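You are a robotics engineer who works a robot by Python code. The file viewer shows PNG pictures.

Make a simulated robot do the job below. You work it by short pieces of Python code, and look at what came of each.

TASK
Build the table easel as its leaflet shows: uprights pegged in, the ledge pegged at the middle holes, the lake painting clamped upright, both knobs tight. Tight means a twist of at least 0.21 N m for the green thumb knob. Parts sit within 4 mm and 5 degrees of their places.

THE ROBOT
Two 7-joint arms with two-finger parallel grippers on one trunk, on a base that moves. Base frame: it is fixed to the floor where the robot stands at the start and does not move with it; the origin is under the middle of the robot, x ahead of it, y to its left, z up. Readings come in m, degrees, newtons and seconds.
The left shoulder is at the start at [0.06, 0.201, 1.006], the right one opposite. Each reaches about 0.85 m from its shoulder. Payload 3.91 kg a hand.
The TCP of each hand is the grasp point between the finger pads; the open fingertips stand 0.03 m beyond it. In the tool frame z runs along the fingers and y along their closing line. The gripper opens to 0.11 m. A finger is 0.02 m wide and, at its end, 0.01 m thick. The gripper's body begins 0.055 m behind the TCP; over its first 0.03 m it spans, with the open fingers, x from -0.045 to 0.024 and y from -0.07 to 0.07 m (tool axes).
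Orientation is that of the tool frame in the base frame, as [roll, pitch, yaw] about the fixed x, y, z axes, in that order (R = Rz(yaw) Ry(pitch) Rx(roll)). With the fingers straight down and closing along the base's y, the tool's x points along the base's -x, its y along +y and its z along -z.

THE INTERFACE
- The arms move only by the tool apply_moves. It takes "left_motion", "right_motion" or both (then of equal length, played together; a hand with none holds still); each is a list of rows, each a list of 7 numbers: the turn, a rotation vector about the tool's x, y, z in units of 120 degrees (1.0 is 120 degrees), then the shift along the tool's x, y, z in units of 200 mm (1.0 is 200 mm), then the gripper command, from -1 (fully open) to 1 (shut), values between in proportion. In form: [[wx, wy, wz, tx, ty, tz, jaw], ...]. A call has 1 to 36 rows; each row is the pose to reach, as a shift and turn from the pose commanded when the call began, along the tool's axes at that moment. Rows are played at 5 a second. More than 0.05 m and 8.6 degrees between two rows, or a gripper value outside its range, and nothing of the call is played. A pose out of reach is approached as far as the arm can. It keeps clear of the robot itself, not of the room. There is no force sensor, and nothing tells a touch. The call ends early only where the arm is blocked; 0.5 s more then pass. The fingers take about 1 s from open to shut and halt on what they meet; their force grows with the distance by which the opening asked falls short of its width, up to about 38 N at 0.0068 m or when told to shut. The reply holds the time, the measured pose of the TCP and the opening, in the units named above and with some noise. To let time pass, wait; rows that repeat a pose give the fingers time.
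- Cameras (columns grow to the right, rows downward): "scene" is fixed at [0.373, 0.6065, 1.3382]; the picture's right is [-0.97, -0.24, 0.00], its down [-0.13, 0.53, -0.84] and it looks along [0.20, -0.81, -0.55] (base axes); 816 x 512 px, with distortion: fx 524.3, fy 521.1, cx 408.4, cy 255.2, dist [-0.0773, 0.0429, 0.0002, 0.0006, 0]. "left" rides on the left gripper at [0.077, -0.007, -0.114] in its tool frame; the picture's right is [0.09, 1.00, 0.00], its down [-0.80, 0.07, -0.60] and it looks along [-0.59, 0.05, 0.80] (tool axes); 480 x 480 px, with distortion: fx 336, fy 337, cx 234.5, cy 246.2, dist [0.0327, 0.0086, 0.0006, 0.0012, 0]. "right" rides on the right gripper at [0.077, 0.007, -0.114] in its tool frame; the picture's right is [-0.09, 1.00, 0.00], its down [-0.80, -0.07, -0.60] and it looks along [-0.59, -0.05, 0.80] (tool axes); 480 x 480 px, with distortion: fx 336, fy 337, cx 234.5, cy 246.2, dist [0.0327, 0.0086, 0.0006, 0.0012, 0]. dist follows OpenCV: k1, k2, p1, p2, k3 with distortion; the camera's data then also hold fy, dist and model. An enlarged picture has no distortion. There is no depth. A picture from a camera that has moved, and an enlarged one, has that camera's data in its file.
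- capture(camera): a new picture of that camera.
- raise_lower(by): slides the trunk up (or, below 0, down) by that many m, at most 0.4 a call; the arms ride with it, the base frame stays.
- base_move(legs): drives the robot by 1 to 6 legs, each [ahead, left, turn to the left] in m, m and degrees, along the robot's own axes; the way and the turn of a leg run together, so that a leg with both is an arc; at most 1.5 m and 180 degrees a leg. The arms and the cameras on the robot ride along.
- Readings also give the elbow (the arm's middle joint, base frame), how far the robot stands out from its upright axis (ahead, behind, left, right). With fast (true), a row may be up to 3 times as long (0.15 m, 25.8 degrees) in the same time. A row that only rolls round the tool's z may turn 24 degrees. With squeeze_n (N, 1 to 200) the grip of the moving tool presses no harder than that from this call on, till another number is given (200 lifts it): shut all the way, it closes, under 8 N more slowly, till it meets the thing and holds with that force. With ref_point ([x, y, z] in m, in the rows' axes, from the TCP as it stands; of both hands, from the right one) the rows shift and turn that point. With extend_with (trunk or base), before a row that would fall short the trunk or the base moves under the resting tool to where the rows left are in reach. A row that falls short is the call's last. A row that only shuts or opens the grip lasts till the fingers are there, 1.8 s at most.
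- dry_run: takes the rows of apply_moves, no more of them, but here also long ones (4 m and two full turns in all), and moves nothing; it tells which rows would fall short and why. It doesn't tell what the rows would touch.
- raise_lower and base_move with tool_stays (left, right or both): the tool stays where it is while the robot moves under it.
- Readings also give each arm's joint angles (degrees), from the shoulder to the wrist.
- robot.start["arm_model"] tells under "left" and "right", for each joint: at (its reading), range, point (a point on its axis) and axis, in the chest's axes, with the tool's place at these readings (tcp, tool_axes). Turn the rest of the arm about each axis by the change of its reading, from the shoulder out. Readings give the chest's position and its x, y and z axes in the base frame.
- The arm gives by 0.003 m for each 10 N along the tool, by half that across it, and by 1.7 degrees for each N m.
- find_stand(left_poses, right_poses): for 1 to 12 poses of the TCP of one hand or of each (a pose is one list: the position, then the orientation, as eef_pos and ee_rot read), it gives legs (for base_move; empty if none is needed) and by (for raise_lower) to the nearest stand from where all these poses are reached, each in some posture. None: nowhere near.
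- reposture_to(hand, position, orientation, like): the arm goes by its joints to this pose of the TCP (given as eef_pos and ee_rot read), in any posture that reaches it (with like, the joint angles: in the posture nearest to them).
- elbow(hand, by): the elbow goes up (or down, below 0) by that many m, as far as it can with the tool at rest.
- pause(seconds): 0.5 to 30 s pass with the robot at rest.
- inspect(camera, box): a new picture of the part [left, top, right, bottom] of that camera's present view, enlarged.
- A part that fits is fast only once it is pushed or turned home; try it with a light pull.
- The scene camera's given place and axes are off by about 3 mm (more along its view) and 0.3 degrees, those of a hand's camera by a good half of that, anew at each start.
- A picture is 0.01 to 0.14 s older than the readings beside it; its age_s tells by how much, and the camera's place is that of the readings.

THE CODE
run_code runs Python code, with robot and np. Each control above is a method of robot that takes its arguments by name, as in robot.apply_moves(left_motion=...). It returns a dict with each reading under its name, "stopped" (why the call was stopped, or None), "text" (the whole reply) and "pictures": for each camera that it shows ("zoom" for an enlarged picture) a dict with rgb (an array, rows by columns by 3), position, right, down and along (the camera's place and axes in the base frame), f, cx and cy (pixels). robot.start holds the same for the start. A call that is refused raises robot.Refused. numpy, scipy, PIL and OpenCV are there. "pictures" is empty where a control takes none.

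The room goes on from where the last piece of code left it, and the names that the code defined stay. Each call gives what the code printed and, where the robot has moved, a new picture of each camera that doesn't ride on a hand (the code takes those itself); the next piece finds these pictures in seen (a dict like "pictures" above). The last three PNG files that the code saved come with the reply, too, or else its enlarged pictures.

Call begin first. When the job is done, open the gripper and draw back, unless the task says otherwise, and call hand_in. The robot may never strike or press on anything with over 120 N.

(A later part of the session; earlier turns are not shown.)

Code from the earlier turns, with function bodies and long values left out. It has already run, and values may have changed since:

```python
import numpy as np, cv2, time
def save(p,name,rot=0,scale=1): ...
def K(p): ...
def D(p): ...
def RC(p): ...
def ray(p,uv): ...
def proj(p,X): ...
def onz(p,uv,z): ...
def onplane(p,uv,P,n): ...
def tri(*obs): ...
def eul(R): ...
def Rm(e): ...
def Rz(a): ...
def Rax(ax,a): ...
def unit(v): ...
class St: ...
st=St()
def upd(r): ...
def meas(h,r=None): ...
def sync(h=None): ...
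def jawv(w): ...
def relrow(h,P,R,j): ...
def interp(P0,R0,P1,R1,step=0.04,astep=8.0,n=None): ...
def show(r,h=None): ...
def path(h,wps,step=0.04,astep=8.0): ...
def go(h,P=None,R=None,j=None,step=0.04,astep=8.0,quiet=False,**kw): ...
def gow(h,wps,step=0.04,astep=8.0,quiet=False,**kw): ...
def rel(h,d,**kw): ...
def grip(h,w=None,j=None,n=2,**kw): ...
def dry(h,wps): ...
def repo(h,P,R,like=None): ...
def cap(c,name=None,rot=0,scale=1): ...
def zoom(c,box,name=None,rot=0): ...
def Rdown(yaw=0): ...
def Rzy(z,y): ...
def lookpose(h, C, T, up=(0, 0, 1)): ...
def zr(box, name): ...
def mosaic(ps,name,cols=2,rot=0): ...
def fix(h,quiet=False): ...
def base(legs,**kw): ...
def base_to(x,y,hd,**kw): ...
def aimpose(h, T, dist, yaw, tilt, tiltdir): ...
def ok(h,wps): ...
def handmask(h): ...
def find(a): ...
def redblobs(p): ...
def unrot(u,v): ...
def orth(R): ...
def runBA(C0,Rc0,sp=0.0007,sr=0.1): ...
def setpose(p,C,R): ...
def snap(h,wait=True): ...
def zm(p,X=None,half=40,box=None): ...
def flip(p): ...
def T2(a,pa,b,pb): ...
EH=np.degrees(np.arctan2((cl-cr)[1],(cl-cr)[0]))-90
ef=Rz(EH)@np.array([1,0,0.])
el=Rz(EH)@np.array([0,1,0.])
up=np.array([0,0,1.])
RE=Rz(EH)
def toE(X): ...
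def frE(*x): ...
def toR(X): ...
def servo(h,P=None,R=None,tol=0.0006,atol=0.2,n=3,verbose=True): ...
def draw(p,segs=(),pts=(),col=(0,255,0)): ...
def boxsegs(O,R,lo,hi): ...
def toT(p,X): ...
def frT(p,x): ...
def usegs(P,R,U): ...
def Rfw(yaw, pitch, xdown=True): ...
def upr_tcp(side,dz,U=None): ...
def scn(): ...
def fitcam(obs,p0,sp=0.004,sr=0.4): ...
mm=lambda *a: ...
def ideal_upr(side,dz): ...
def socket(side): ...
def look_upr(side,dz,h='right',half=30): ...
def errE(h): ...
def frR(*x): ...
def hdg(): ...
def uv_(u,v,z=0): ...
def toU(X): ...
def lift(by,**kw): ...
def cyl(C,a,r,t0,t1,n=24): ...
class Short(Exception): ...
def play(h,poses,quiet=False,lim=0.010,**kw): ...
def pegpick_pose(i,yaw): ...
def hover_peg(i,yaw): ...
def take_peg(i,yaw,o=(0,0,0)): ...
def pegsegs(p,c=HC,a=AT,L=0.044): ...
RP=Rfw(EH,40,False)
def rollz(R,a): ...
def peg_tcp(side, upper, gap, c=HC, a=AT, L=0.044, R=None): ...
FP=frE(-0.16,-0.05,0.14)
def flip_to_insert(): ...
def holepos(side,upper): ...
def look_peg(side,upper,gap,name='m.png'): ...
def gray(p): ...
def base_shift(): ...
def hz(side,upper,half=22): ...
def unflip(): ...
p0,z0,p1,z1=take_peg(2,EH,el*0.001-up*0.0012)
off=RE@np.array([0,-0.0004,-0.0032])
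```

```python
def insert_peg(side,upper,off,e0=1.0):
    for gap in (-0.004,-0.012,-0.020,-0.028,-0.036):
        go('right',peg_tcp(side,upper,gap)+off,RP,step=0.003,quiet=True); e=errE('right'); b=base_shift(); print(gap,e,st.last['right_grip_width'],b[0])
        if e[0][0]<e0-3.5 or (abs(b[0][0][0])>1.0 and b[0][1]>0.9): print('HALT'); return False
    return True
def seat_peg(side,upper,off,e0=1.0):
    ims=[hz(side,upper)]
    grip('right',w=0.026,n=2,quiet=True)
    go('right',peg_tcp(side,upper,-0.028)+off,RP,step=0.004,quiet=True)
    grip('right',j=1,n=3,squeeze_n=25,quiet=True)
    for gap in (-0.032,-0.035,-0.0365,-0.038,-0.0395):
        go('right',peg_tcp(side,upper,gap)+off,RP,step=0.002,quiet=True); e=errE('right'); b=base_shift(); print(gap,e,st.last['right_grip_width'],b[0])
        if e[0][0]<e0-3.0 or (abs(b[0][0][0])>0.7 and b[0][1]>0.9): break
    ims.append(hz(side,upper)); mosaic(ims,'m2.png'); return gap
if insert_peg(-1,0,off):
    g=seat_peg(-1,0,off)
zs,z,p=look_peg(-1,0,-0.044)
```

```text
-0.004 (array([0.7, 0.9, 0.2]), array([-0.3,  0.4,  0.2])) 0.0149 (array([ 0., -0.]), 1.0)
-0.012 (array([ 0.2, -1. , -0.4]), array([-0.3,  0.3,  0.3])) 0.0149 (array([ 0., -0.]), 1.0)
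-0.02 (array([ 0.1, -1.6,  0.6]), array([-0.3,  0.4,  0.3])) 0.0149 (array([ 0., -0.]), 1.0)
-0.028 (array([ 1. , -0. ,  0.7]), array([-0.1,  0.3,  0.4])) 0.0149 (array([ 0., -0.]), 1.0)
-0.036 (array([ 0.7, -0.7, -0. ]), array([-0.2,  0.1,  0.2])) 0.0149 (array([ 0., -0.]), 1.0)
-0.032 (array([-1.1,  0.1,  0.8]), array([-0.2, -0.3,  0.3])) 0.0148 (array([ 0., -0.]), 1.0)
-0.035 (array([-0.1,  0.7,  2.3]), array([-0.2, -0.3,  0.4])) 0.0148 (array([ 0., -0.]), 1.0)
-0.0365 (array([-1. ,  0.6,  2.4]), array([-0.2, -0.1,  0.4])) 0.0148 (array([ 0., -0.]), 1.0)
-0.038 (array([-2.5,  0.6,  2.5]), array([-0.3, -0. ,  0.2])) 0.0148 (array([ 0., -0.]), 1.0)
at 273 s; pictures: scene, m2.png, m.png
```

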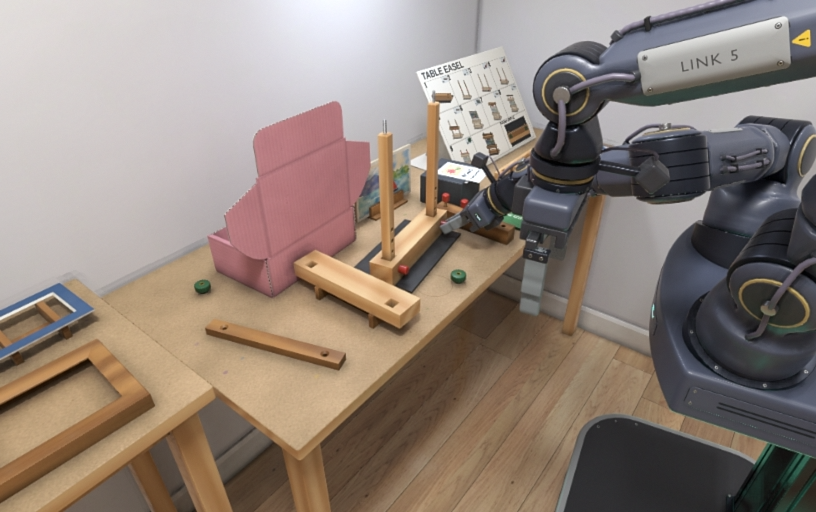

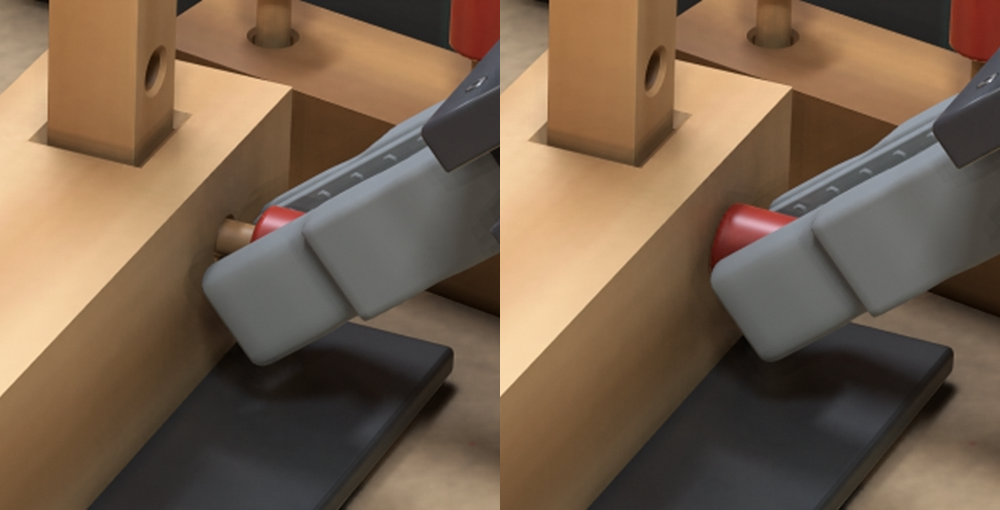

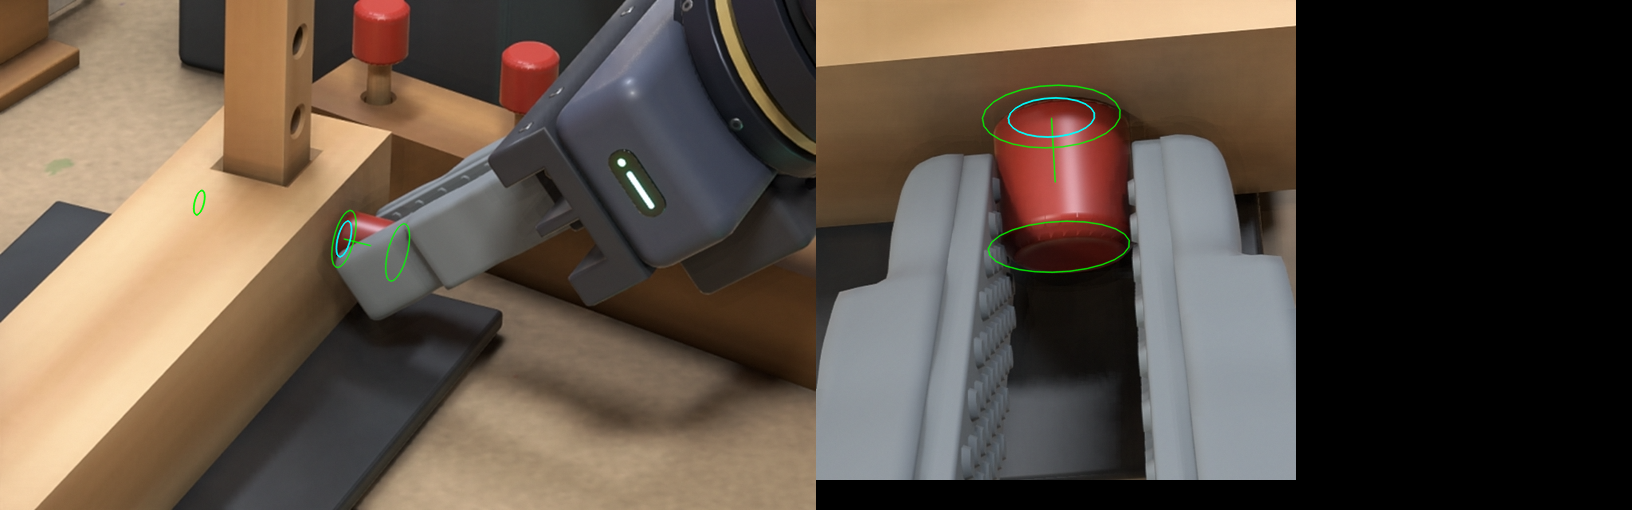

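```python
def release_peg(side,upper,off,g):
    go('right',peg_tcp(side,upper,g+0.0025)+off,RP,step=0.003,quiet=True); print(errE('right'))
    grip('right',w=0.030,n=2,quiet=True)
    rel('right',-ef*0.012+up*0.03,step=0.012,quiet=True)
    rel('right',-ef*0.04+up*0.03,quiet=True)
    return hz(side,upper)
im=release_peg(-1,0,off,g); save(im,'m.png')
unflip(); sync('right')
p,z=hover_peg(1,EH)
```

```text
(array([-1.6, -0.7,  1.9]), array([-0.2, -0.2,  0.1]))
right: [ 0.4183 -0.2878  0.9334] [179.6 -50.1 -13.1] w=0.0299 err=[ 0.7 -0.7  0.3] rot=[-0.3 -0.   0.1] q=[-87.7, 71.0, -77.5, 122.2, -66.3, -20.9, -66.6]  t 277.2 
right: [ 0.4171 -0.287   0.9352] [179.8  50.1 166.3] w=0.0299 err=[-0.5  0.1  2.1] rot=[ 0.1 -0.1 -0.1] q=[-79.1, 51.6, -59.7, 122.2, 15.4, -6.8, 20.2]  t 280.0 
right: [ 0.4747 -0.4194  0.8947] [-179.8   40.1  166.9] w=0.0299 err=[-0.9 -0.4 -1.6] rot=[-0.2 -0.1  0.3] q=[-39.1, 41.6, -40.2, 108.3, -1.3, 0.0, 9.4]  t 282.0 
right: [ 0.4684 -0.4173  0.8339] [-179.8   40.1  166.9] w=0.0299 err=[-1.   0.2 -0.1] rot=[-0.2 -0.1  0.3] q=[-33.4, 49.1, -35.9, 110.4, -0.6, -10.4, 10.2]  t 283.6 
tcp err [-1.2 -0.   0.1]
at 284 s; pictures: scene, m.png, z.png
```

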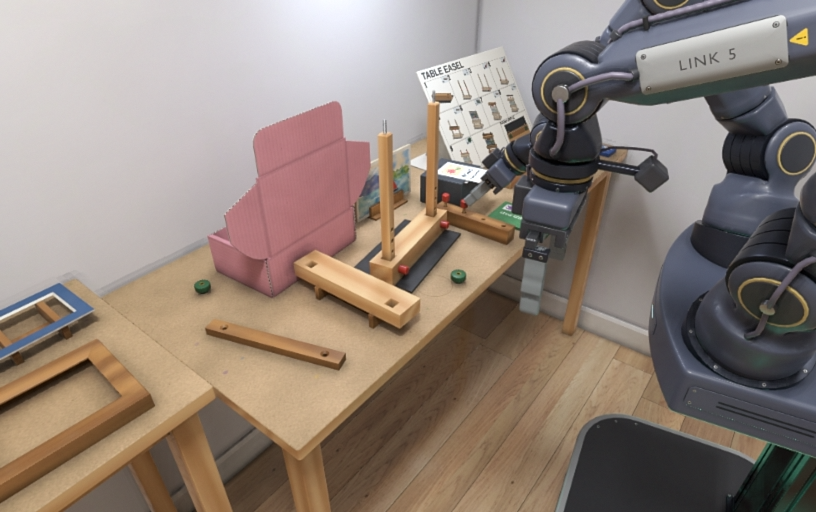

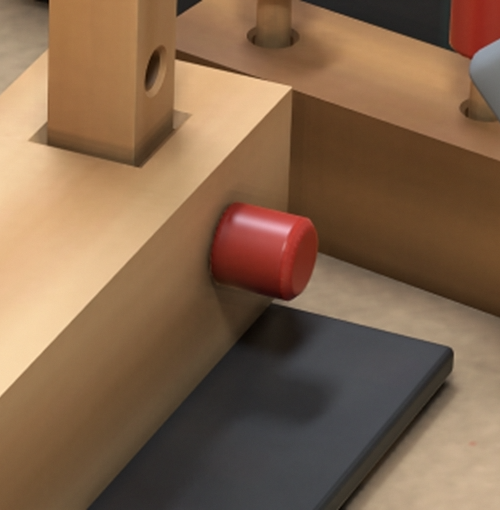

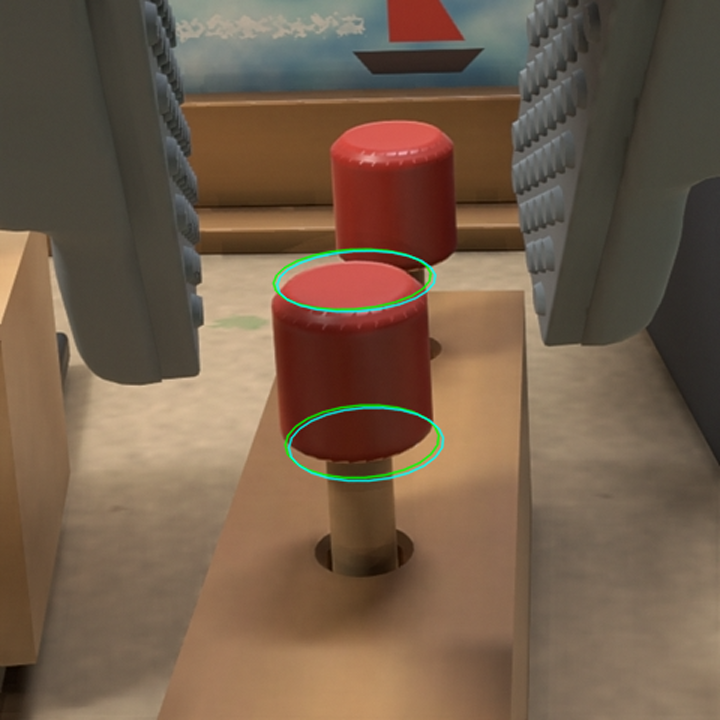

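```python
p0,z0,p1,z1=take_peg(1,EH,el*0.0006+ef*0.0008)
save(draw(z1,pegsegs(p1)),'z.png')
flip_to_insert()
gow('right',[(peg_tcp(1,1,0.035)+[0,0,0.03],RP),(peg_tcp(1,1,0.015),RP)],step=0.025)
off=RE@np.array([0,0.001,-0.002])
go('right',peg_tcp(1,1,0.004)+off,RP,step=0.006)
zs,z,p=look_peg(1,1,0.004)
```

```text
right: [ 0.4899 -0.422   0.811 ] [-179.6   40.   166.9] w=0.0299 err=[ 0.9 -0.4 -0. ] rot=[-0.3  0.1  0.1] q=[-29.6, 53.8, -33.6, 105.3, -0.9, -10.9, 10.6]  t 285.3 
right: [ 0.49   -0.4212  0.8109] [-179.5   39.9  167. ] w=0.0147 err=[ 1.   0.4 -0.1] rot=[-0.4  0.2  0.2] q=[-29.8, 53.7, -33.7, 105.1, -0.8, -10.3, 10.6]  t 287.1 
right: [ 0.4895 -0.4214  0.8699] [-179.5   39.9  167. ] w=0.0147 err=[ 0.5  0.2 -1.1] rot=[-0.4  0.2  0.2] q=[-35.0, 45.9, -37.2, 105.4, -1.0, -2.0, 9.5]  t 290.0 
right: [ 0.4175 -0.2881  0.9311] [-179.5   50.1  167.2] w=0.0147 err=[-0.1 -1.  -2. ] rot=[-0.3 -0.   0.3] q=[-78.6, 51.6, -59.1, 122.3, 17.2, -7.4, 17.9]  t 292.0 
right: [ 0.418  -0.2879  0.9329] [179.2 -49.7 -12.5] w=0.0147 err=[ 0.4 -0.8 -0.2] rot=[-0.4  0.4  0.4] q=[-87.4, 70.8, -77.2, 122.0, -66.8, -20.8, -66.6]  t 294.9 
right: [ 0.5162 -0.1642  0.8419] [179.5 -49.7 -13. ] w=0.0147 err=[-2.  -1.3 -2.5] rot=[-0.2  0.4  0.1] q=[-68.0, 73.8, -41.6, 92.1, -73.7, 11.5, -57.7]  t 297.8 
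right: [ 0.5275 -0.166   0.8402] [179.5 -49.6 -12.9] w=0.0147 err=[-1.7 -1.5 -2.2] rot=[-0.2  0.5  0.2] q=[-65.7, 73.7, -40.2, 90.1, -73.2, 12.4, -59.9]  t 298.6
at 299 s; pictures: scene, z.png, m.png
```

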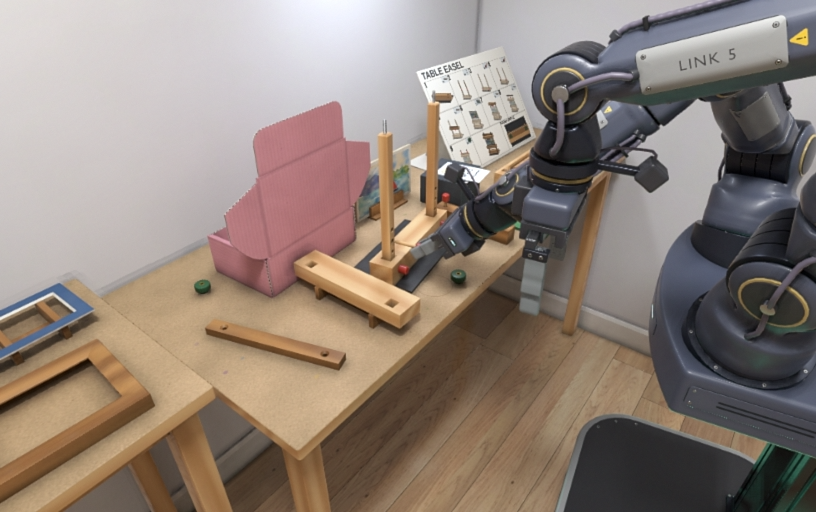

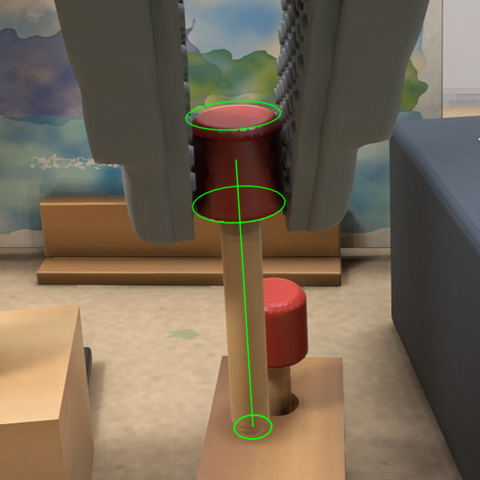

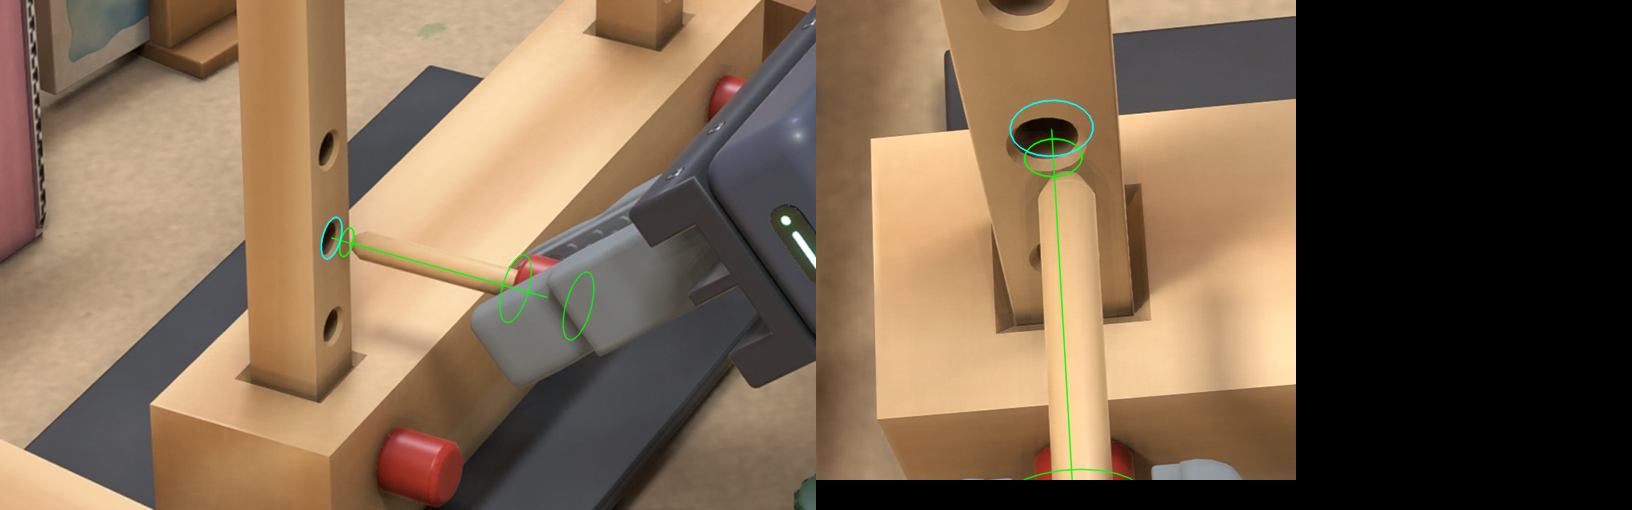

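```python
off=RE@np.array([0.0012,0.0033,-0.0015])
go('right',peg_tcp(1,1,0.002)+off,RP,step=0.006)
zs,z,p=look_peg(1,1,0.002)
```

```text
right: [ 0.5313 -0.1632  0.8406] [179.4 -49.7 -12.9] w=0.0147 err=[-1.5 -0.2 -2.3] rot=[-0.3  0.4  0.1] q=[-64.7, 73.5, -38.9, 88.9, -72.5, 13.7, -61.6]  t 300.3
at 301 s; pictures: scene, m.png
```

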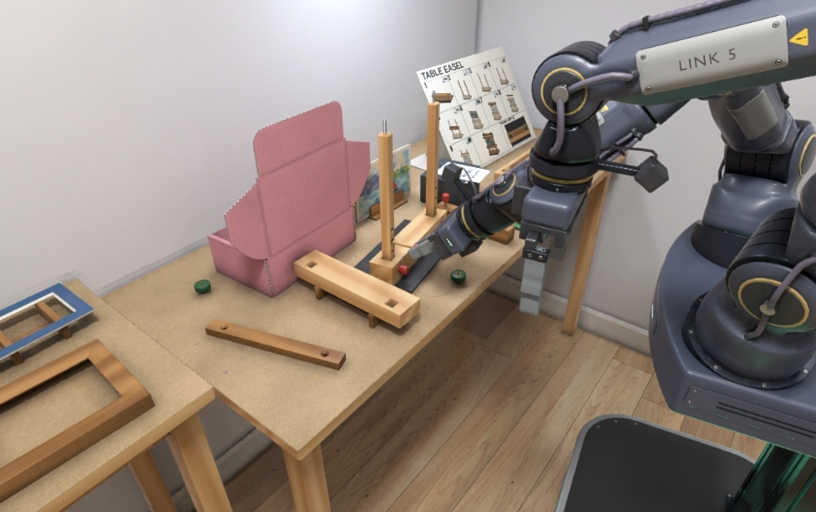

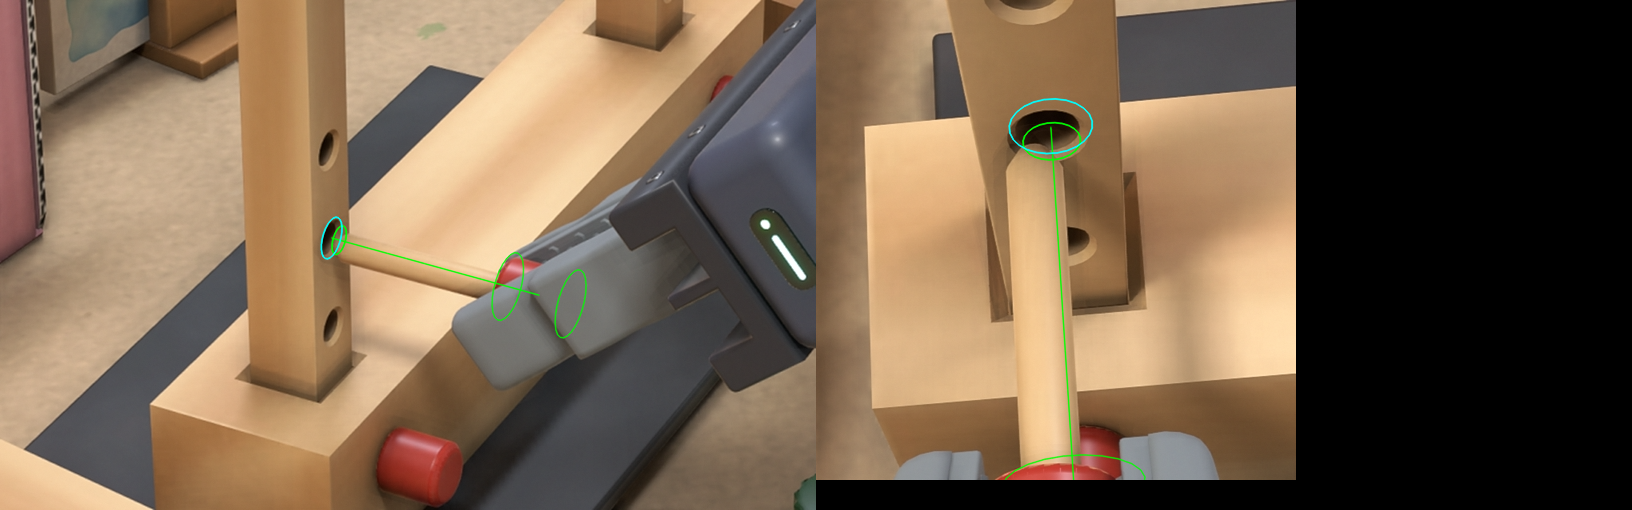

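```python
off=RE@np.array([0.0012,0.0022,-0.0006])
go('right',peg_tcp(1,1,0.001)+off,RP,step=0.006)
zs,z,p=look_peg(1,1,0.001)
```

```text
right: [ 0.5331 -0.1649  0.8416] [179.5 -49.6 -13. ] w=0.0147 err=[-0.4 -0.6 -2.2] rot=[-0.2  0.5  0.1] q=[-64.6, 73.4, -39.0, 89.0, -72.6, 13.5, -61.5]  t 301.3
at 302 s; pictures: scene, m.png
```

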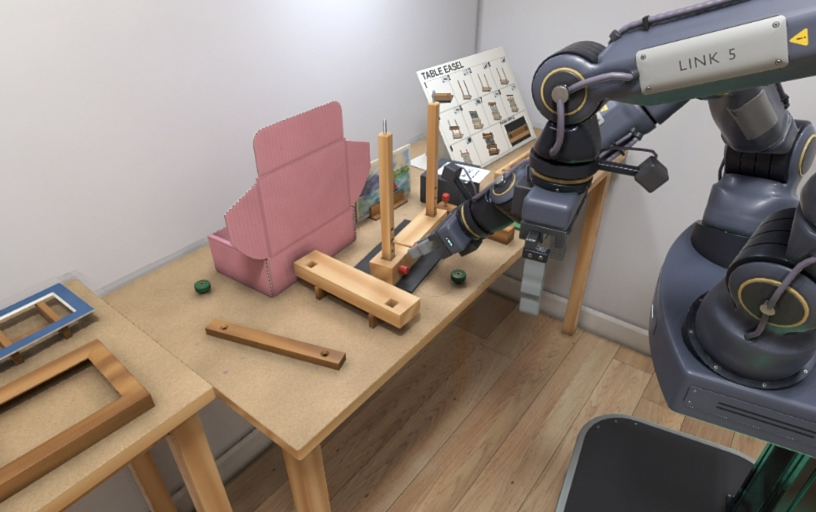

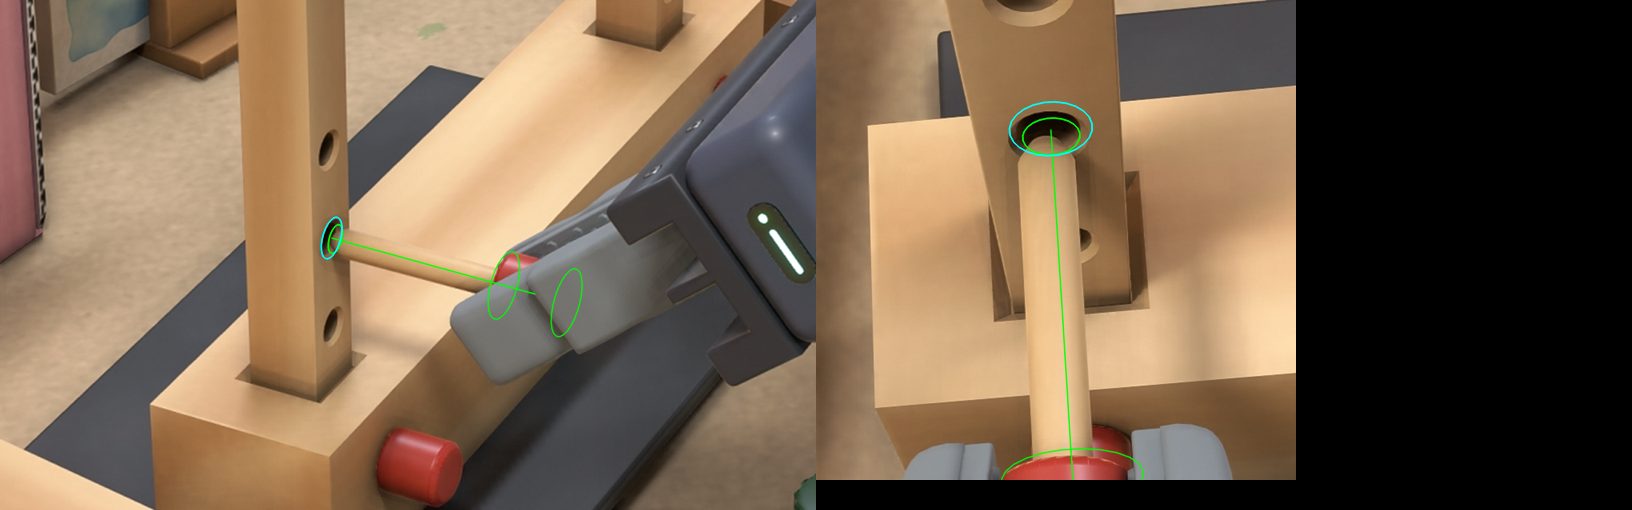

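```python
off=RE@np.array([0.0012,0.0019,-0.0003])
if insert_peg(1,1,off,e0=-0.8):
    g=seat_peg(1,1,off,e0=-0.8)
zs,z,p=look_peg(1,1,-0.044)
```

```text
-0.004 (array([-1.7, -0.5, -3.5]), array([-0.3,  0.4,  0.1])) 0.0147 (array([ 0., -0.]), 1.0)
-0.012 (array([-2., -2., -3.]), array([-0.3,  0.4,  0.1])) 0.0147 (array([ 0., -0.]), 1.0)
-0.02 (array([-0.6, -0.3, -2.5]), array([-0.3,  0.4,  0.1])) 0.0147 (array([ 0., -0.]), 1.0)
-0.028 (array([-2.8,  0.8, -3. ]), array([-0.3,  0.4,  0.1])) 0.0147 (array([ 0., -0.]), 1.0)
-0.036 (array([-0. ,  0.7, -1.5]), array([-0.4,  0.4,  0.1])) 0.0147 (array([ 0., -0.]), 1.0)
-0.032 (array([-1.7, -1.4, -2.4]), array([-0.4, -0. ,  0.1])) 0.0148 (array([ 0., -0.]), 1.0)
-0.035 (array([ 0.3, -0.1, -2.3]), array([-0.4, -0. ,  0.1])) 0.0148 (array([ 0., -0.]), 1.0)
-0.0365 (array([ 0.6, -0.7, -3.1]), array([-0.4, -0. ,  0.2])) 0.0148 (array([ 0., -0.]), 1.0)
-0.038 (array([-1.7,  1.1, -2.2]), array([-0.4,  0.2,  0.2])) 0.0148 (array([ 0., -0.]), 1.0)
-0.0395 (array([-3.1,  1.1, -2.2]), array([-0.4,  0.2,  0.2])) 0.0148 (array([ 0., -0.]), 1.0)
at 313 s; pictures: scene, m2.png, m.png
```

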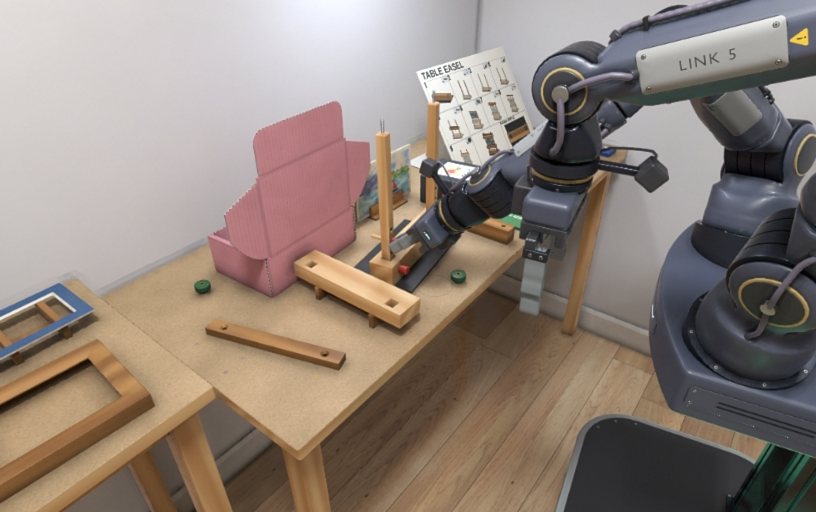

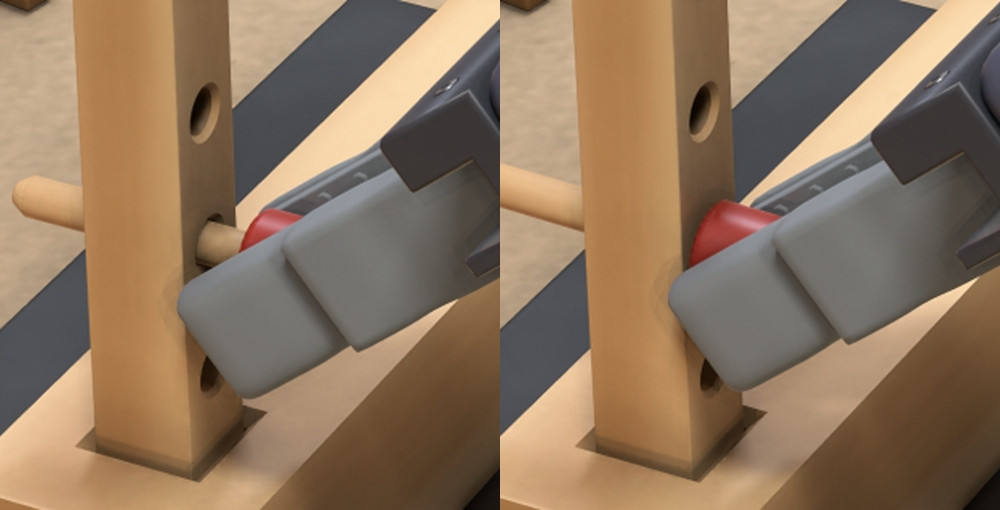

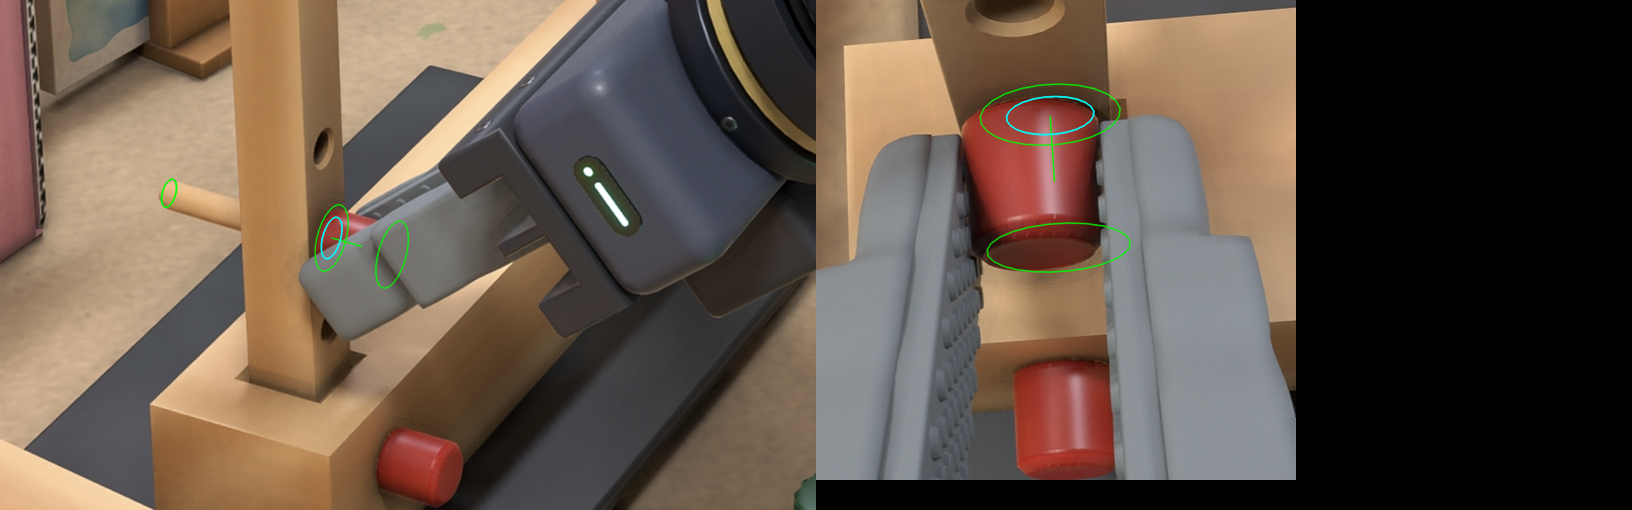

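```python
im=release_peg(1,1,off,g+0.0005); save(im,'m.png')
unflip(); sync('right')
go('right',frE(-0.13,-0.20,0.12),Rfw(EH+20,50))
p,z=hover_peg(0,EH+20)
```

```text
(array([-0.7,  0.9, -2. ]), array([-0.3, -0. ,  0.3]))
right: [ 0.4175 -0.2872  0.9305] [179.5 -50.  -12.6] w=0.0297 err=[-0.1 -0.1 -2.6] rot=[-0.3  0.1  0.5] q=[-67.0, 41.3, -42.2, 122.5, -118.0, 17.8, -34.4]  t 318.0 
right: [ 0.4161 -0.2875  0.931 ] [-179.6   49.8  167.1] w=0.0297 err=[-1.5 -0.4 -2.1] rot=[-0.2  0.3  0.3] q=[-38.0, 33.0, -6.2, 122.6, -110.7, 36.9, 126.9]  t 321.0 
right: [ 0.4141 -0.4382  0.9129] [-179.8   39.9 -173.3] w=0.0297 err=[ 2.3  1.7 -0.2] rot=[-0.2  0.1  0.1] q=[-8.7, 23.0, -12.5, 117.7, -138.0, -3.1, 111.0]  t 322.9 
right: [ 0.5222 -0.4488  0.8971] [-179.8   39.8 -173.4] w=0.0297 err=[ 1.5 -0.7  0.8] rot=[-0.2  0.2 -0. ] q=[-14.0, 39.7, -19.8, 95.1, -141.1, -11.8, 120.3]  t 324.1 
right: [ 0.5159 -0.4486  0.8352] [-179.8   39.8 -173.4] w=0.0297 err=[1.6 0.2 1.2] rot=[-0.2  0.2 -0. ] q=[0.0, 44.8, -4.1, 97.2, -138.4, -0.9, 110.0]  t 325.3 
tcp err [1.  0.2 1.4]
at 326 s; pictures: scene, m.png, z.png
```

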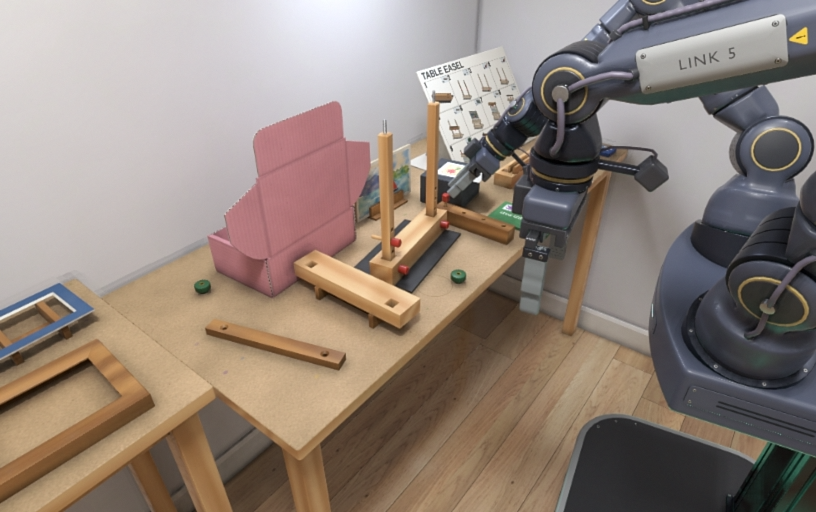

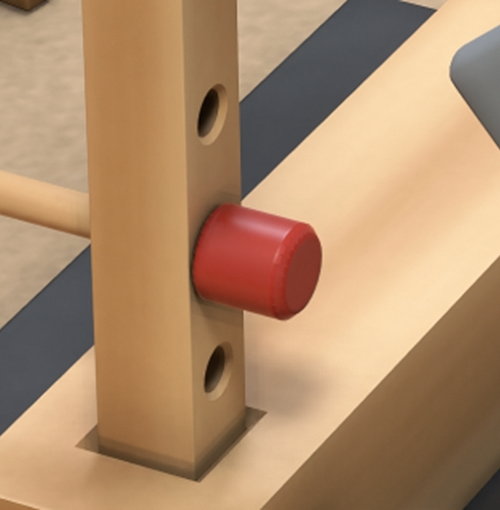

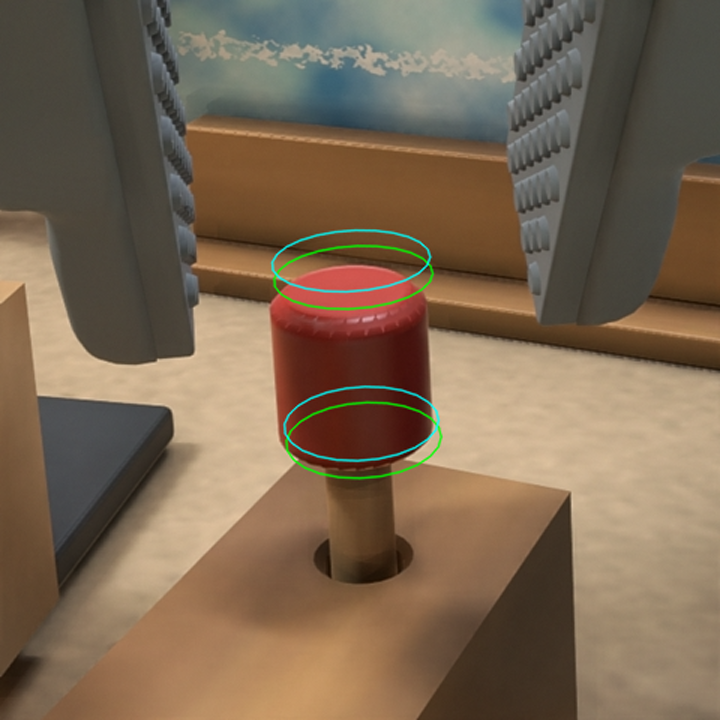

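```python
p0,z0,p1,z1=take_peg(0,EH+20,-up*0.002-ef*0.001)
save(draw(z1,pegsegs(p1)),'z.png')
go('right',frE(-0.13,-0.18,0.13),Rfw(EH+10,50))
flip_to_insert(); sync('right')
gow('right',[(peg_tcp(-1,1,0.035)+[0,0,0.03],RP),(peg_tcp(-1,1,0.015),RP)],step=0.025)
off=RE@np.array([0,0.0,-0.002])
go('right',peg_tcp(-1,1,0.004)+off,RP,step=0.006)
zs,z,p=look_peg(-1,1,0.004)
```

```text
right: [ 0.5346 -0.4459  0.8098] [-179.9   39.9 -173.4] w=0.0297 err=[2.1 0.5 0.8] rot=[-0.1  0.1  0. ] q=[1.4, 50.0, -2.5, 92.7, -137.8, 0.1, 108.8]  t 327.0 
right: [ 0.5353 -0.4462  0.8124] [-179.9   40.1 -173.6] w=0.0144 err=[2.8 0.2 3.4] rot=[-0.1 -0.1 -0.2] q=[1.7, 49.9, -2.0, 92.9, -137.8, 0.4, 108.6]  t 328.6 
right: [ 0.5348 -0.4459  0.8703] [-180.    40.1 -173.4] w=0.0144 err=[2.3 0.5 1.3] rot=[ 0.  -0.1  0.1] q=[-10.5, 43.5, -15.8, 93.1, -138.8, -9.0, 117.1]  t 331.4 
right: [ 0.4184 -0.4204  0.9259] [-179.7   40.1  176.8] w=0.0144 err=[2.  0.1 2.8] rot=[-0.2 -0.1  0.1] q=[-35.4, 26.1, -35.5, 119.0, -129.8, -0.6, 120.8]  t 333.8 
right: [ 0.4205 -0.286   0.9345] [-179.4   50.   167.2] w=0.0144 err=[2.9 1.1 1.4] rot=[-0.4  0.1  0.2] q=[-59.1, 37.5, -32.0, 121.6, -111.5, 23.8, 135.2]  t 335.1 
right: [ 0.4197 -0.287   0.9341] [-179.8  -50.1  -13.4] w=0.0144 err=[2.1 0.1 1. ] rot=[ 0.1 -0.1  0.2] q=[-76.9, 48.8, -56.1, 122.1, -143.1, 8.5, -3.2]  t 338.0 
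right: [ 0.4738 -0.3459  0.8436] [179.8 -50.  -13.2] w=0.0144 err=[-0.5  0.2 -0.8] rot=[-0.1  0.   0.1] q=[-40.4, 52.3, -29.7, 114.3, -151.4, 26.0, -10.2]  t 339.6 
right: [ 0.4851 -0.3484  0.843 ] [179.8 -50.  -13.3] w=0.0144 err=[0.1 0.3 0.6] rot=[-0.1  0.   0. ] q=[-38.0, 52.3, -27.7, 112.2, -149.4, 25.5, -13.8]  t 340.5
at 341 s; pictures: scene, z.png, m.png
```

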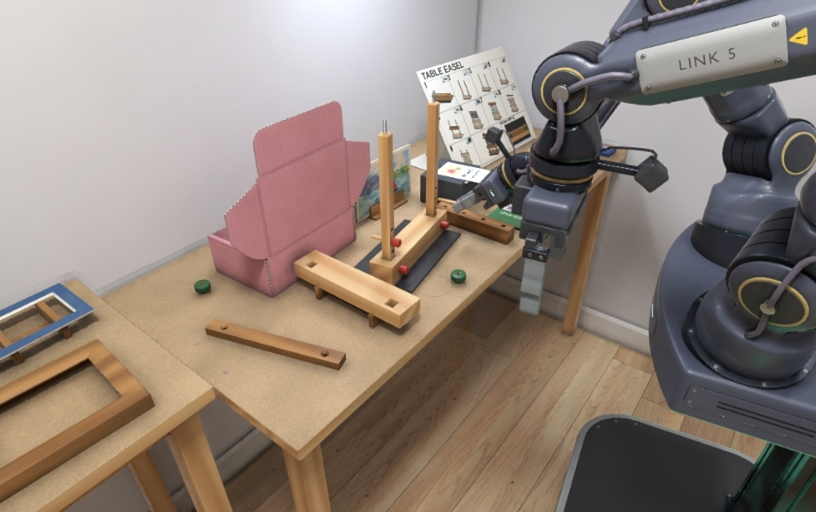

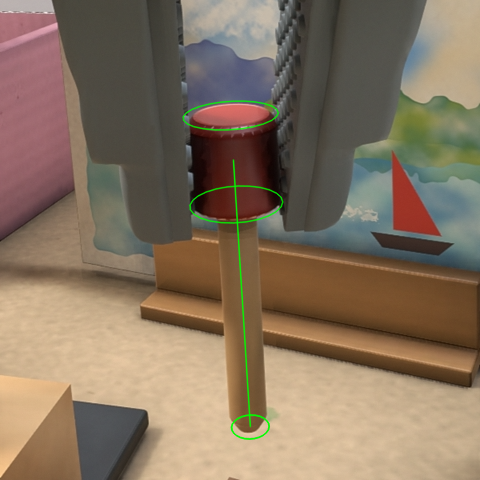

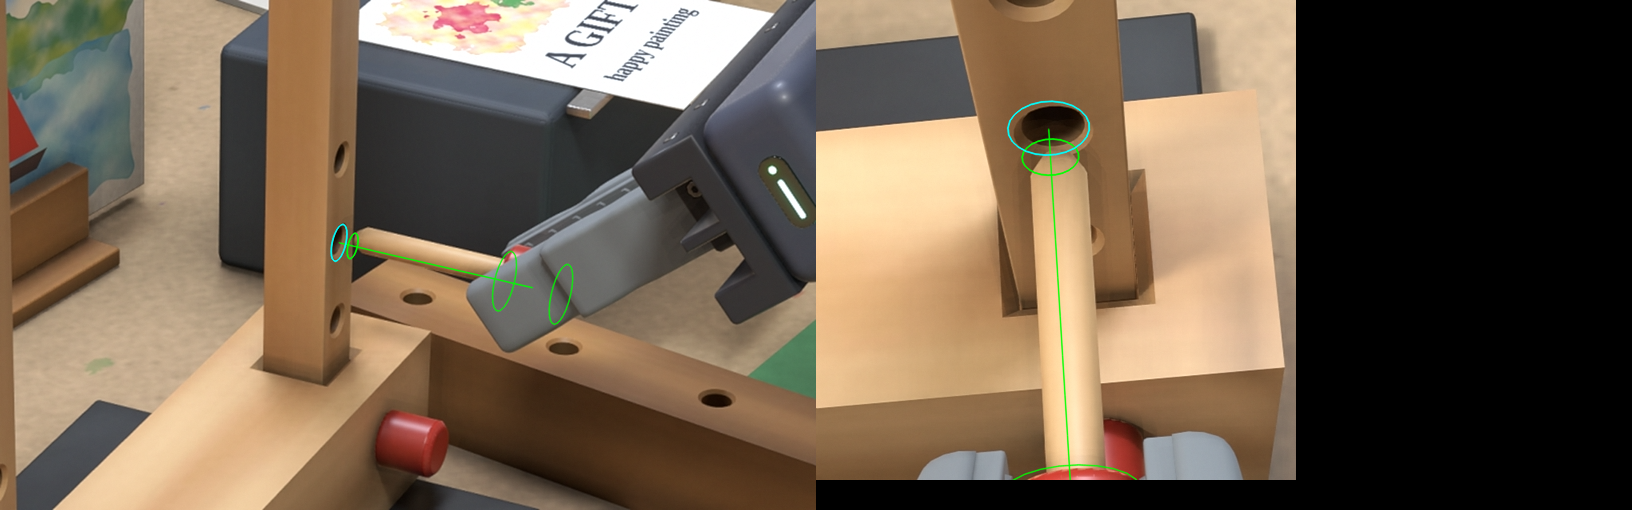

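```python
off=RE@np.array([0.001,0.0003,-0.0031])
go('right',peg_tcp(-1,1,0.001)+off,RP,step=0.006)
zs,z,p=look_peg(-1,1,0.001)
```

```text
right: [ 0.4887 -0.3508  0.8405] [179.9 -50.  -13.3] w=0.0144 err=[-0.3 -1.5 -0.8] rot=[-0.1  0.   0.1] q=[-37.4, 52.9, -27.5, 111.2, -149.6, 25.2, -13.8]  t 341.5
at 342 s; pictures: scene, m.png
```

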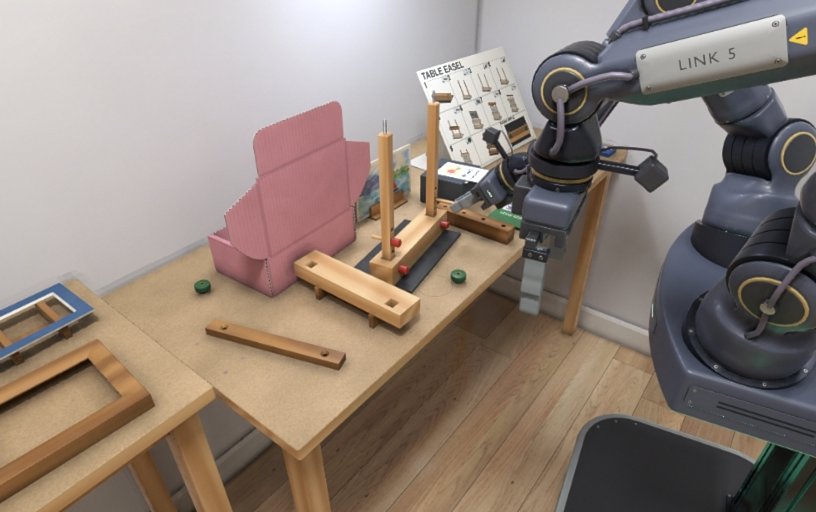

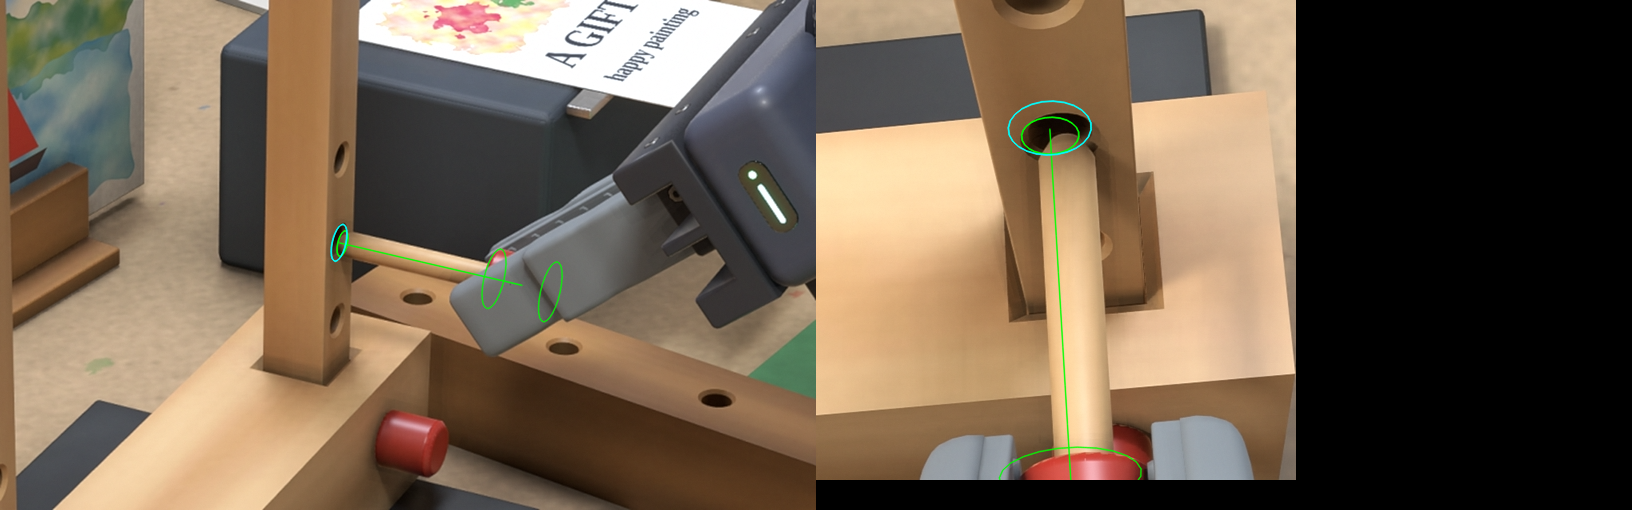

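```python
off=RE@np.array([0.0,0.0008,-0.0031])
if insert_peg(-1,1,off,e0=0):
    g=seat_peg(-1,1,off,e0=0)
zs,z,p=look_peg(-1,1,-0.044)
```

```text
-0.004 (array([-1. , -1.1, -0.2]), array([-0.1, -0. ,  0. ])) 0.0144 (array([ 0., -0.]), 1.0)
-0.012 (array([-1.1, -1.7,  1.2]), array([-0.1,  0.1,  0.1])) 0.0144 (array([ 0., -0.]), 1.0)
-0.02 (array([-1.3, -1.1,  0.5]), array([-0.2, -0. , -0. ])) 0.0144 (array([ 0., -0.]), 1.0)
-0.028 (array([-0.6, -1.5, -0.4]), array([-0.2, -0. , -0. ])) 0.0144 (array([ 0., -0.]), 1.0)
-0.036 (array([ 0.5, -1.1,  0.4]), array([-0.2, -0. , -0. ])) 0.0144 (array([ 0., -0.]), 1.0)
-0.032 (array([-3.1, -1.9,  0.9]), array([-0.2,  0.5,  0.1])) 0.0143 (array([ 0., -0.]), 1.0)
at 351 s; pictures: scene, m2.png, m.png
```

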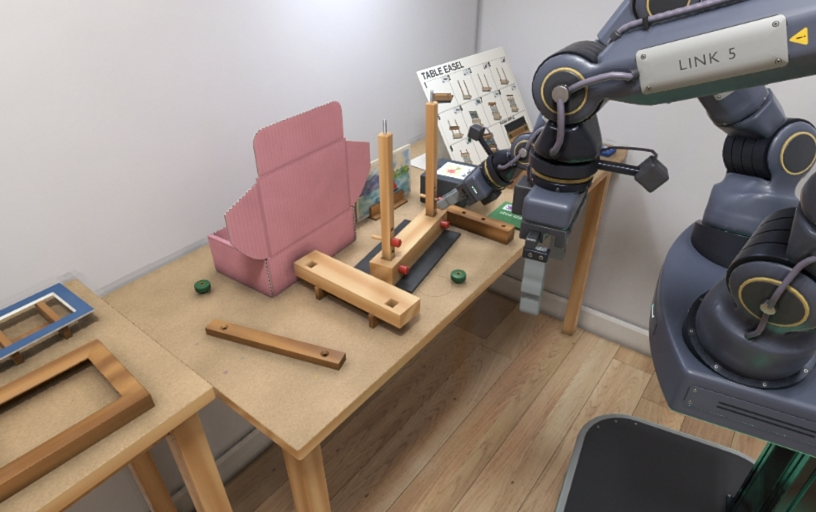

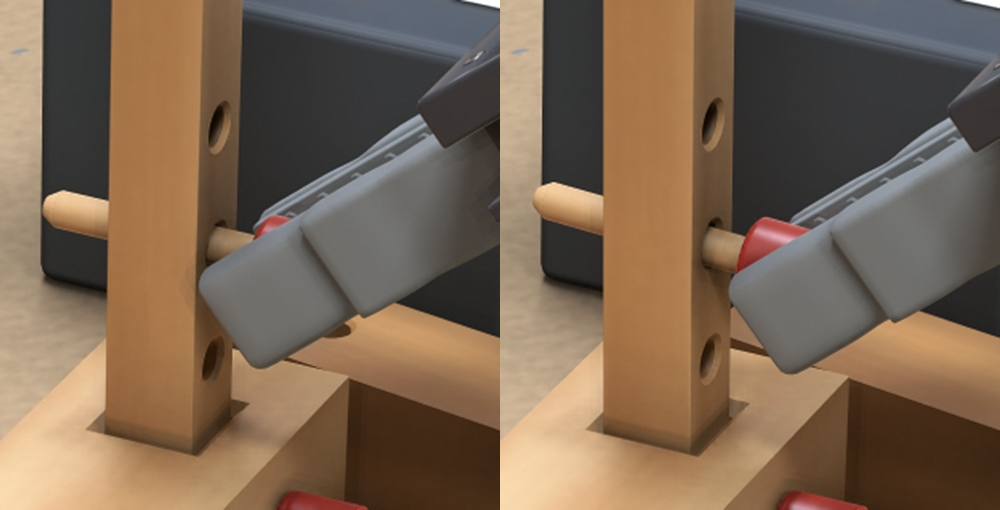

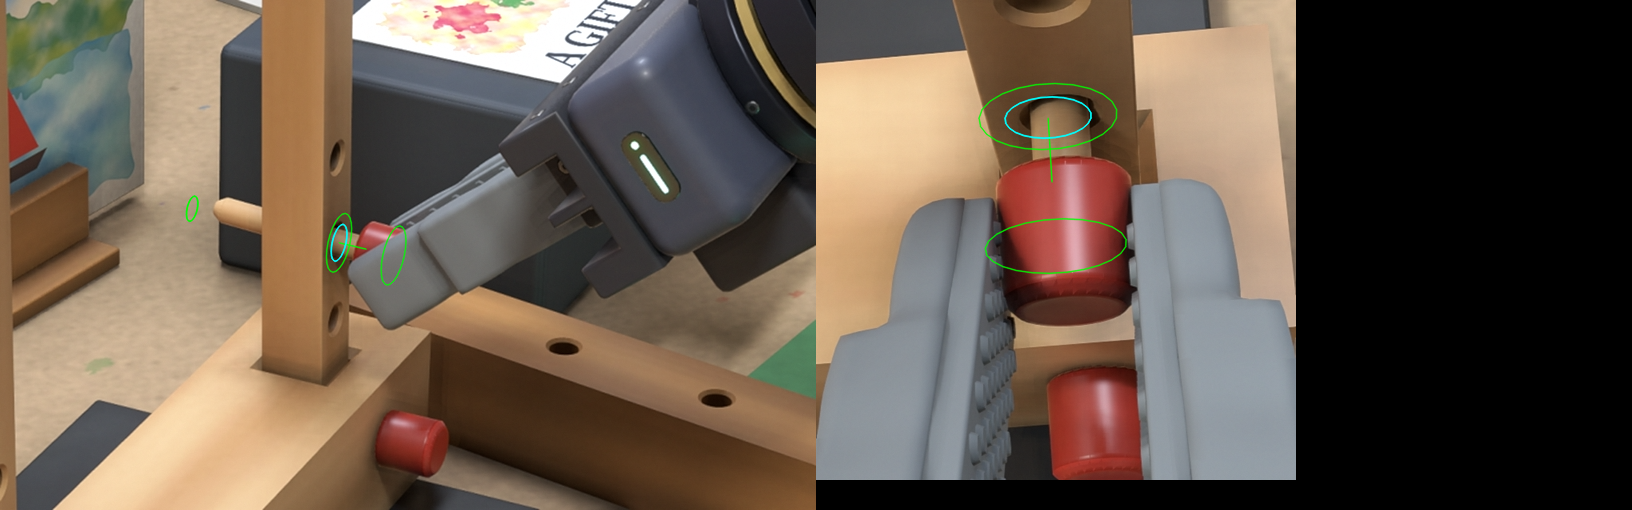

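```python
go('right',peg_tcp(-1,1,-0.029)+off,RP,step=0.003,quiet=True)
grip('right',w=0.026,n=2,quiet=True)
o3=off+up*-0.0008
go('right',peg_tcp(-1,1,-0.006)+o3,RP,step=0.006,quiet=True)
grip('right',j=1,n=3,squeeze_n=25)
ims=[hz(-1,1,26)]
for gap in (-0.012,-0.017,-0.020):
    go('right',peg_tcp(-1,1,gap)+o3,RP,step=0.002,quiet=True); e=errE('right'); print(gap,e,base_shift()[0])
    if e[0][0]<-3.5: break
ims.append(hz(-1,1,26)); mosaic(ims,'m2.png')
zs,z,p=look_peg(-1,1,-0.044)
```

```text
right: [ 0.4942 -0.3495  0.8396] [179.6 -50.  -13.1] w=0.0 err=[-0.7  0.7 -0.9] rot=[-0.3  0.1  0.1] q=[-36.9, 53.2, -27.0, 110.1, -148.3, 24.8, -15.4]  t 355.2 
-0.012 (array([-1.1, -2. ,  0.1]), array([-0.3,  0.1,  0. ])) (array([ 0., -0.]), 1.0)
-0.017 (array([-1.3, -1. , -0.1]), array([-0.3,  0.1,  0.1])) (array([ 0., -0.]), 1.0)
-0.02 (array([-0.9, -0.5, -0.1]), array([-0.4, -0. ,  0. ])) (array([ 0., -0.]), 1.0)
at 359 s; pictures: scene, m2.png, m.png
```

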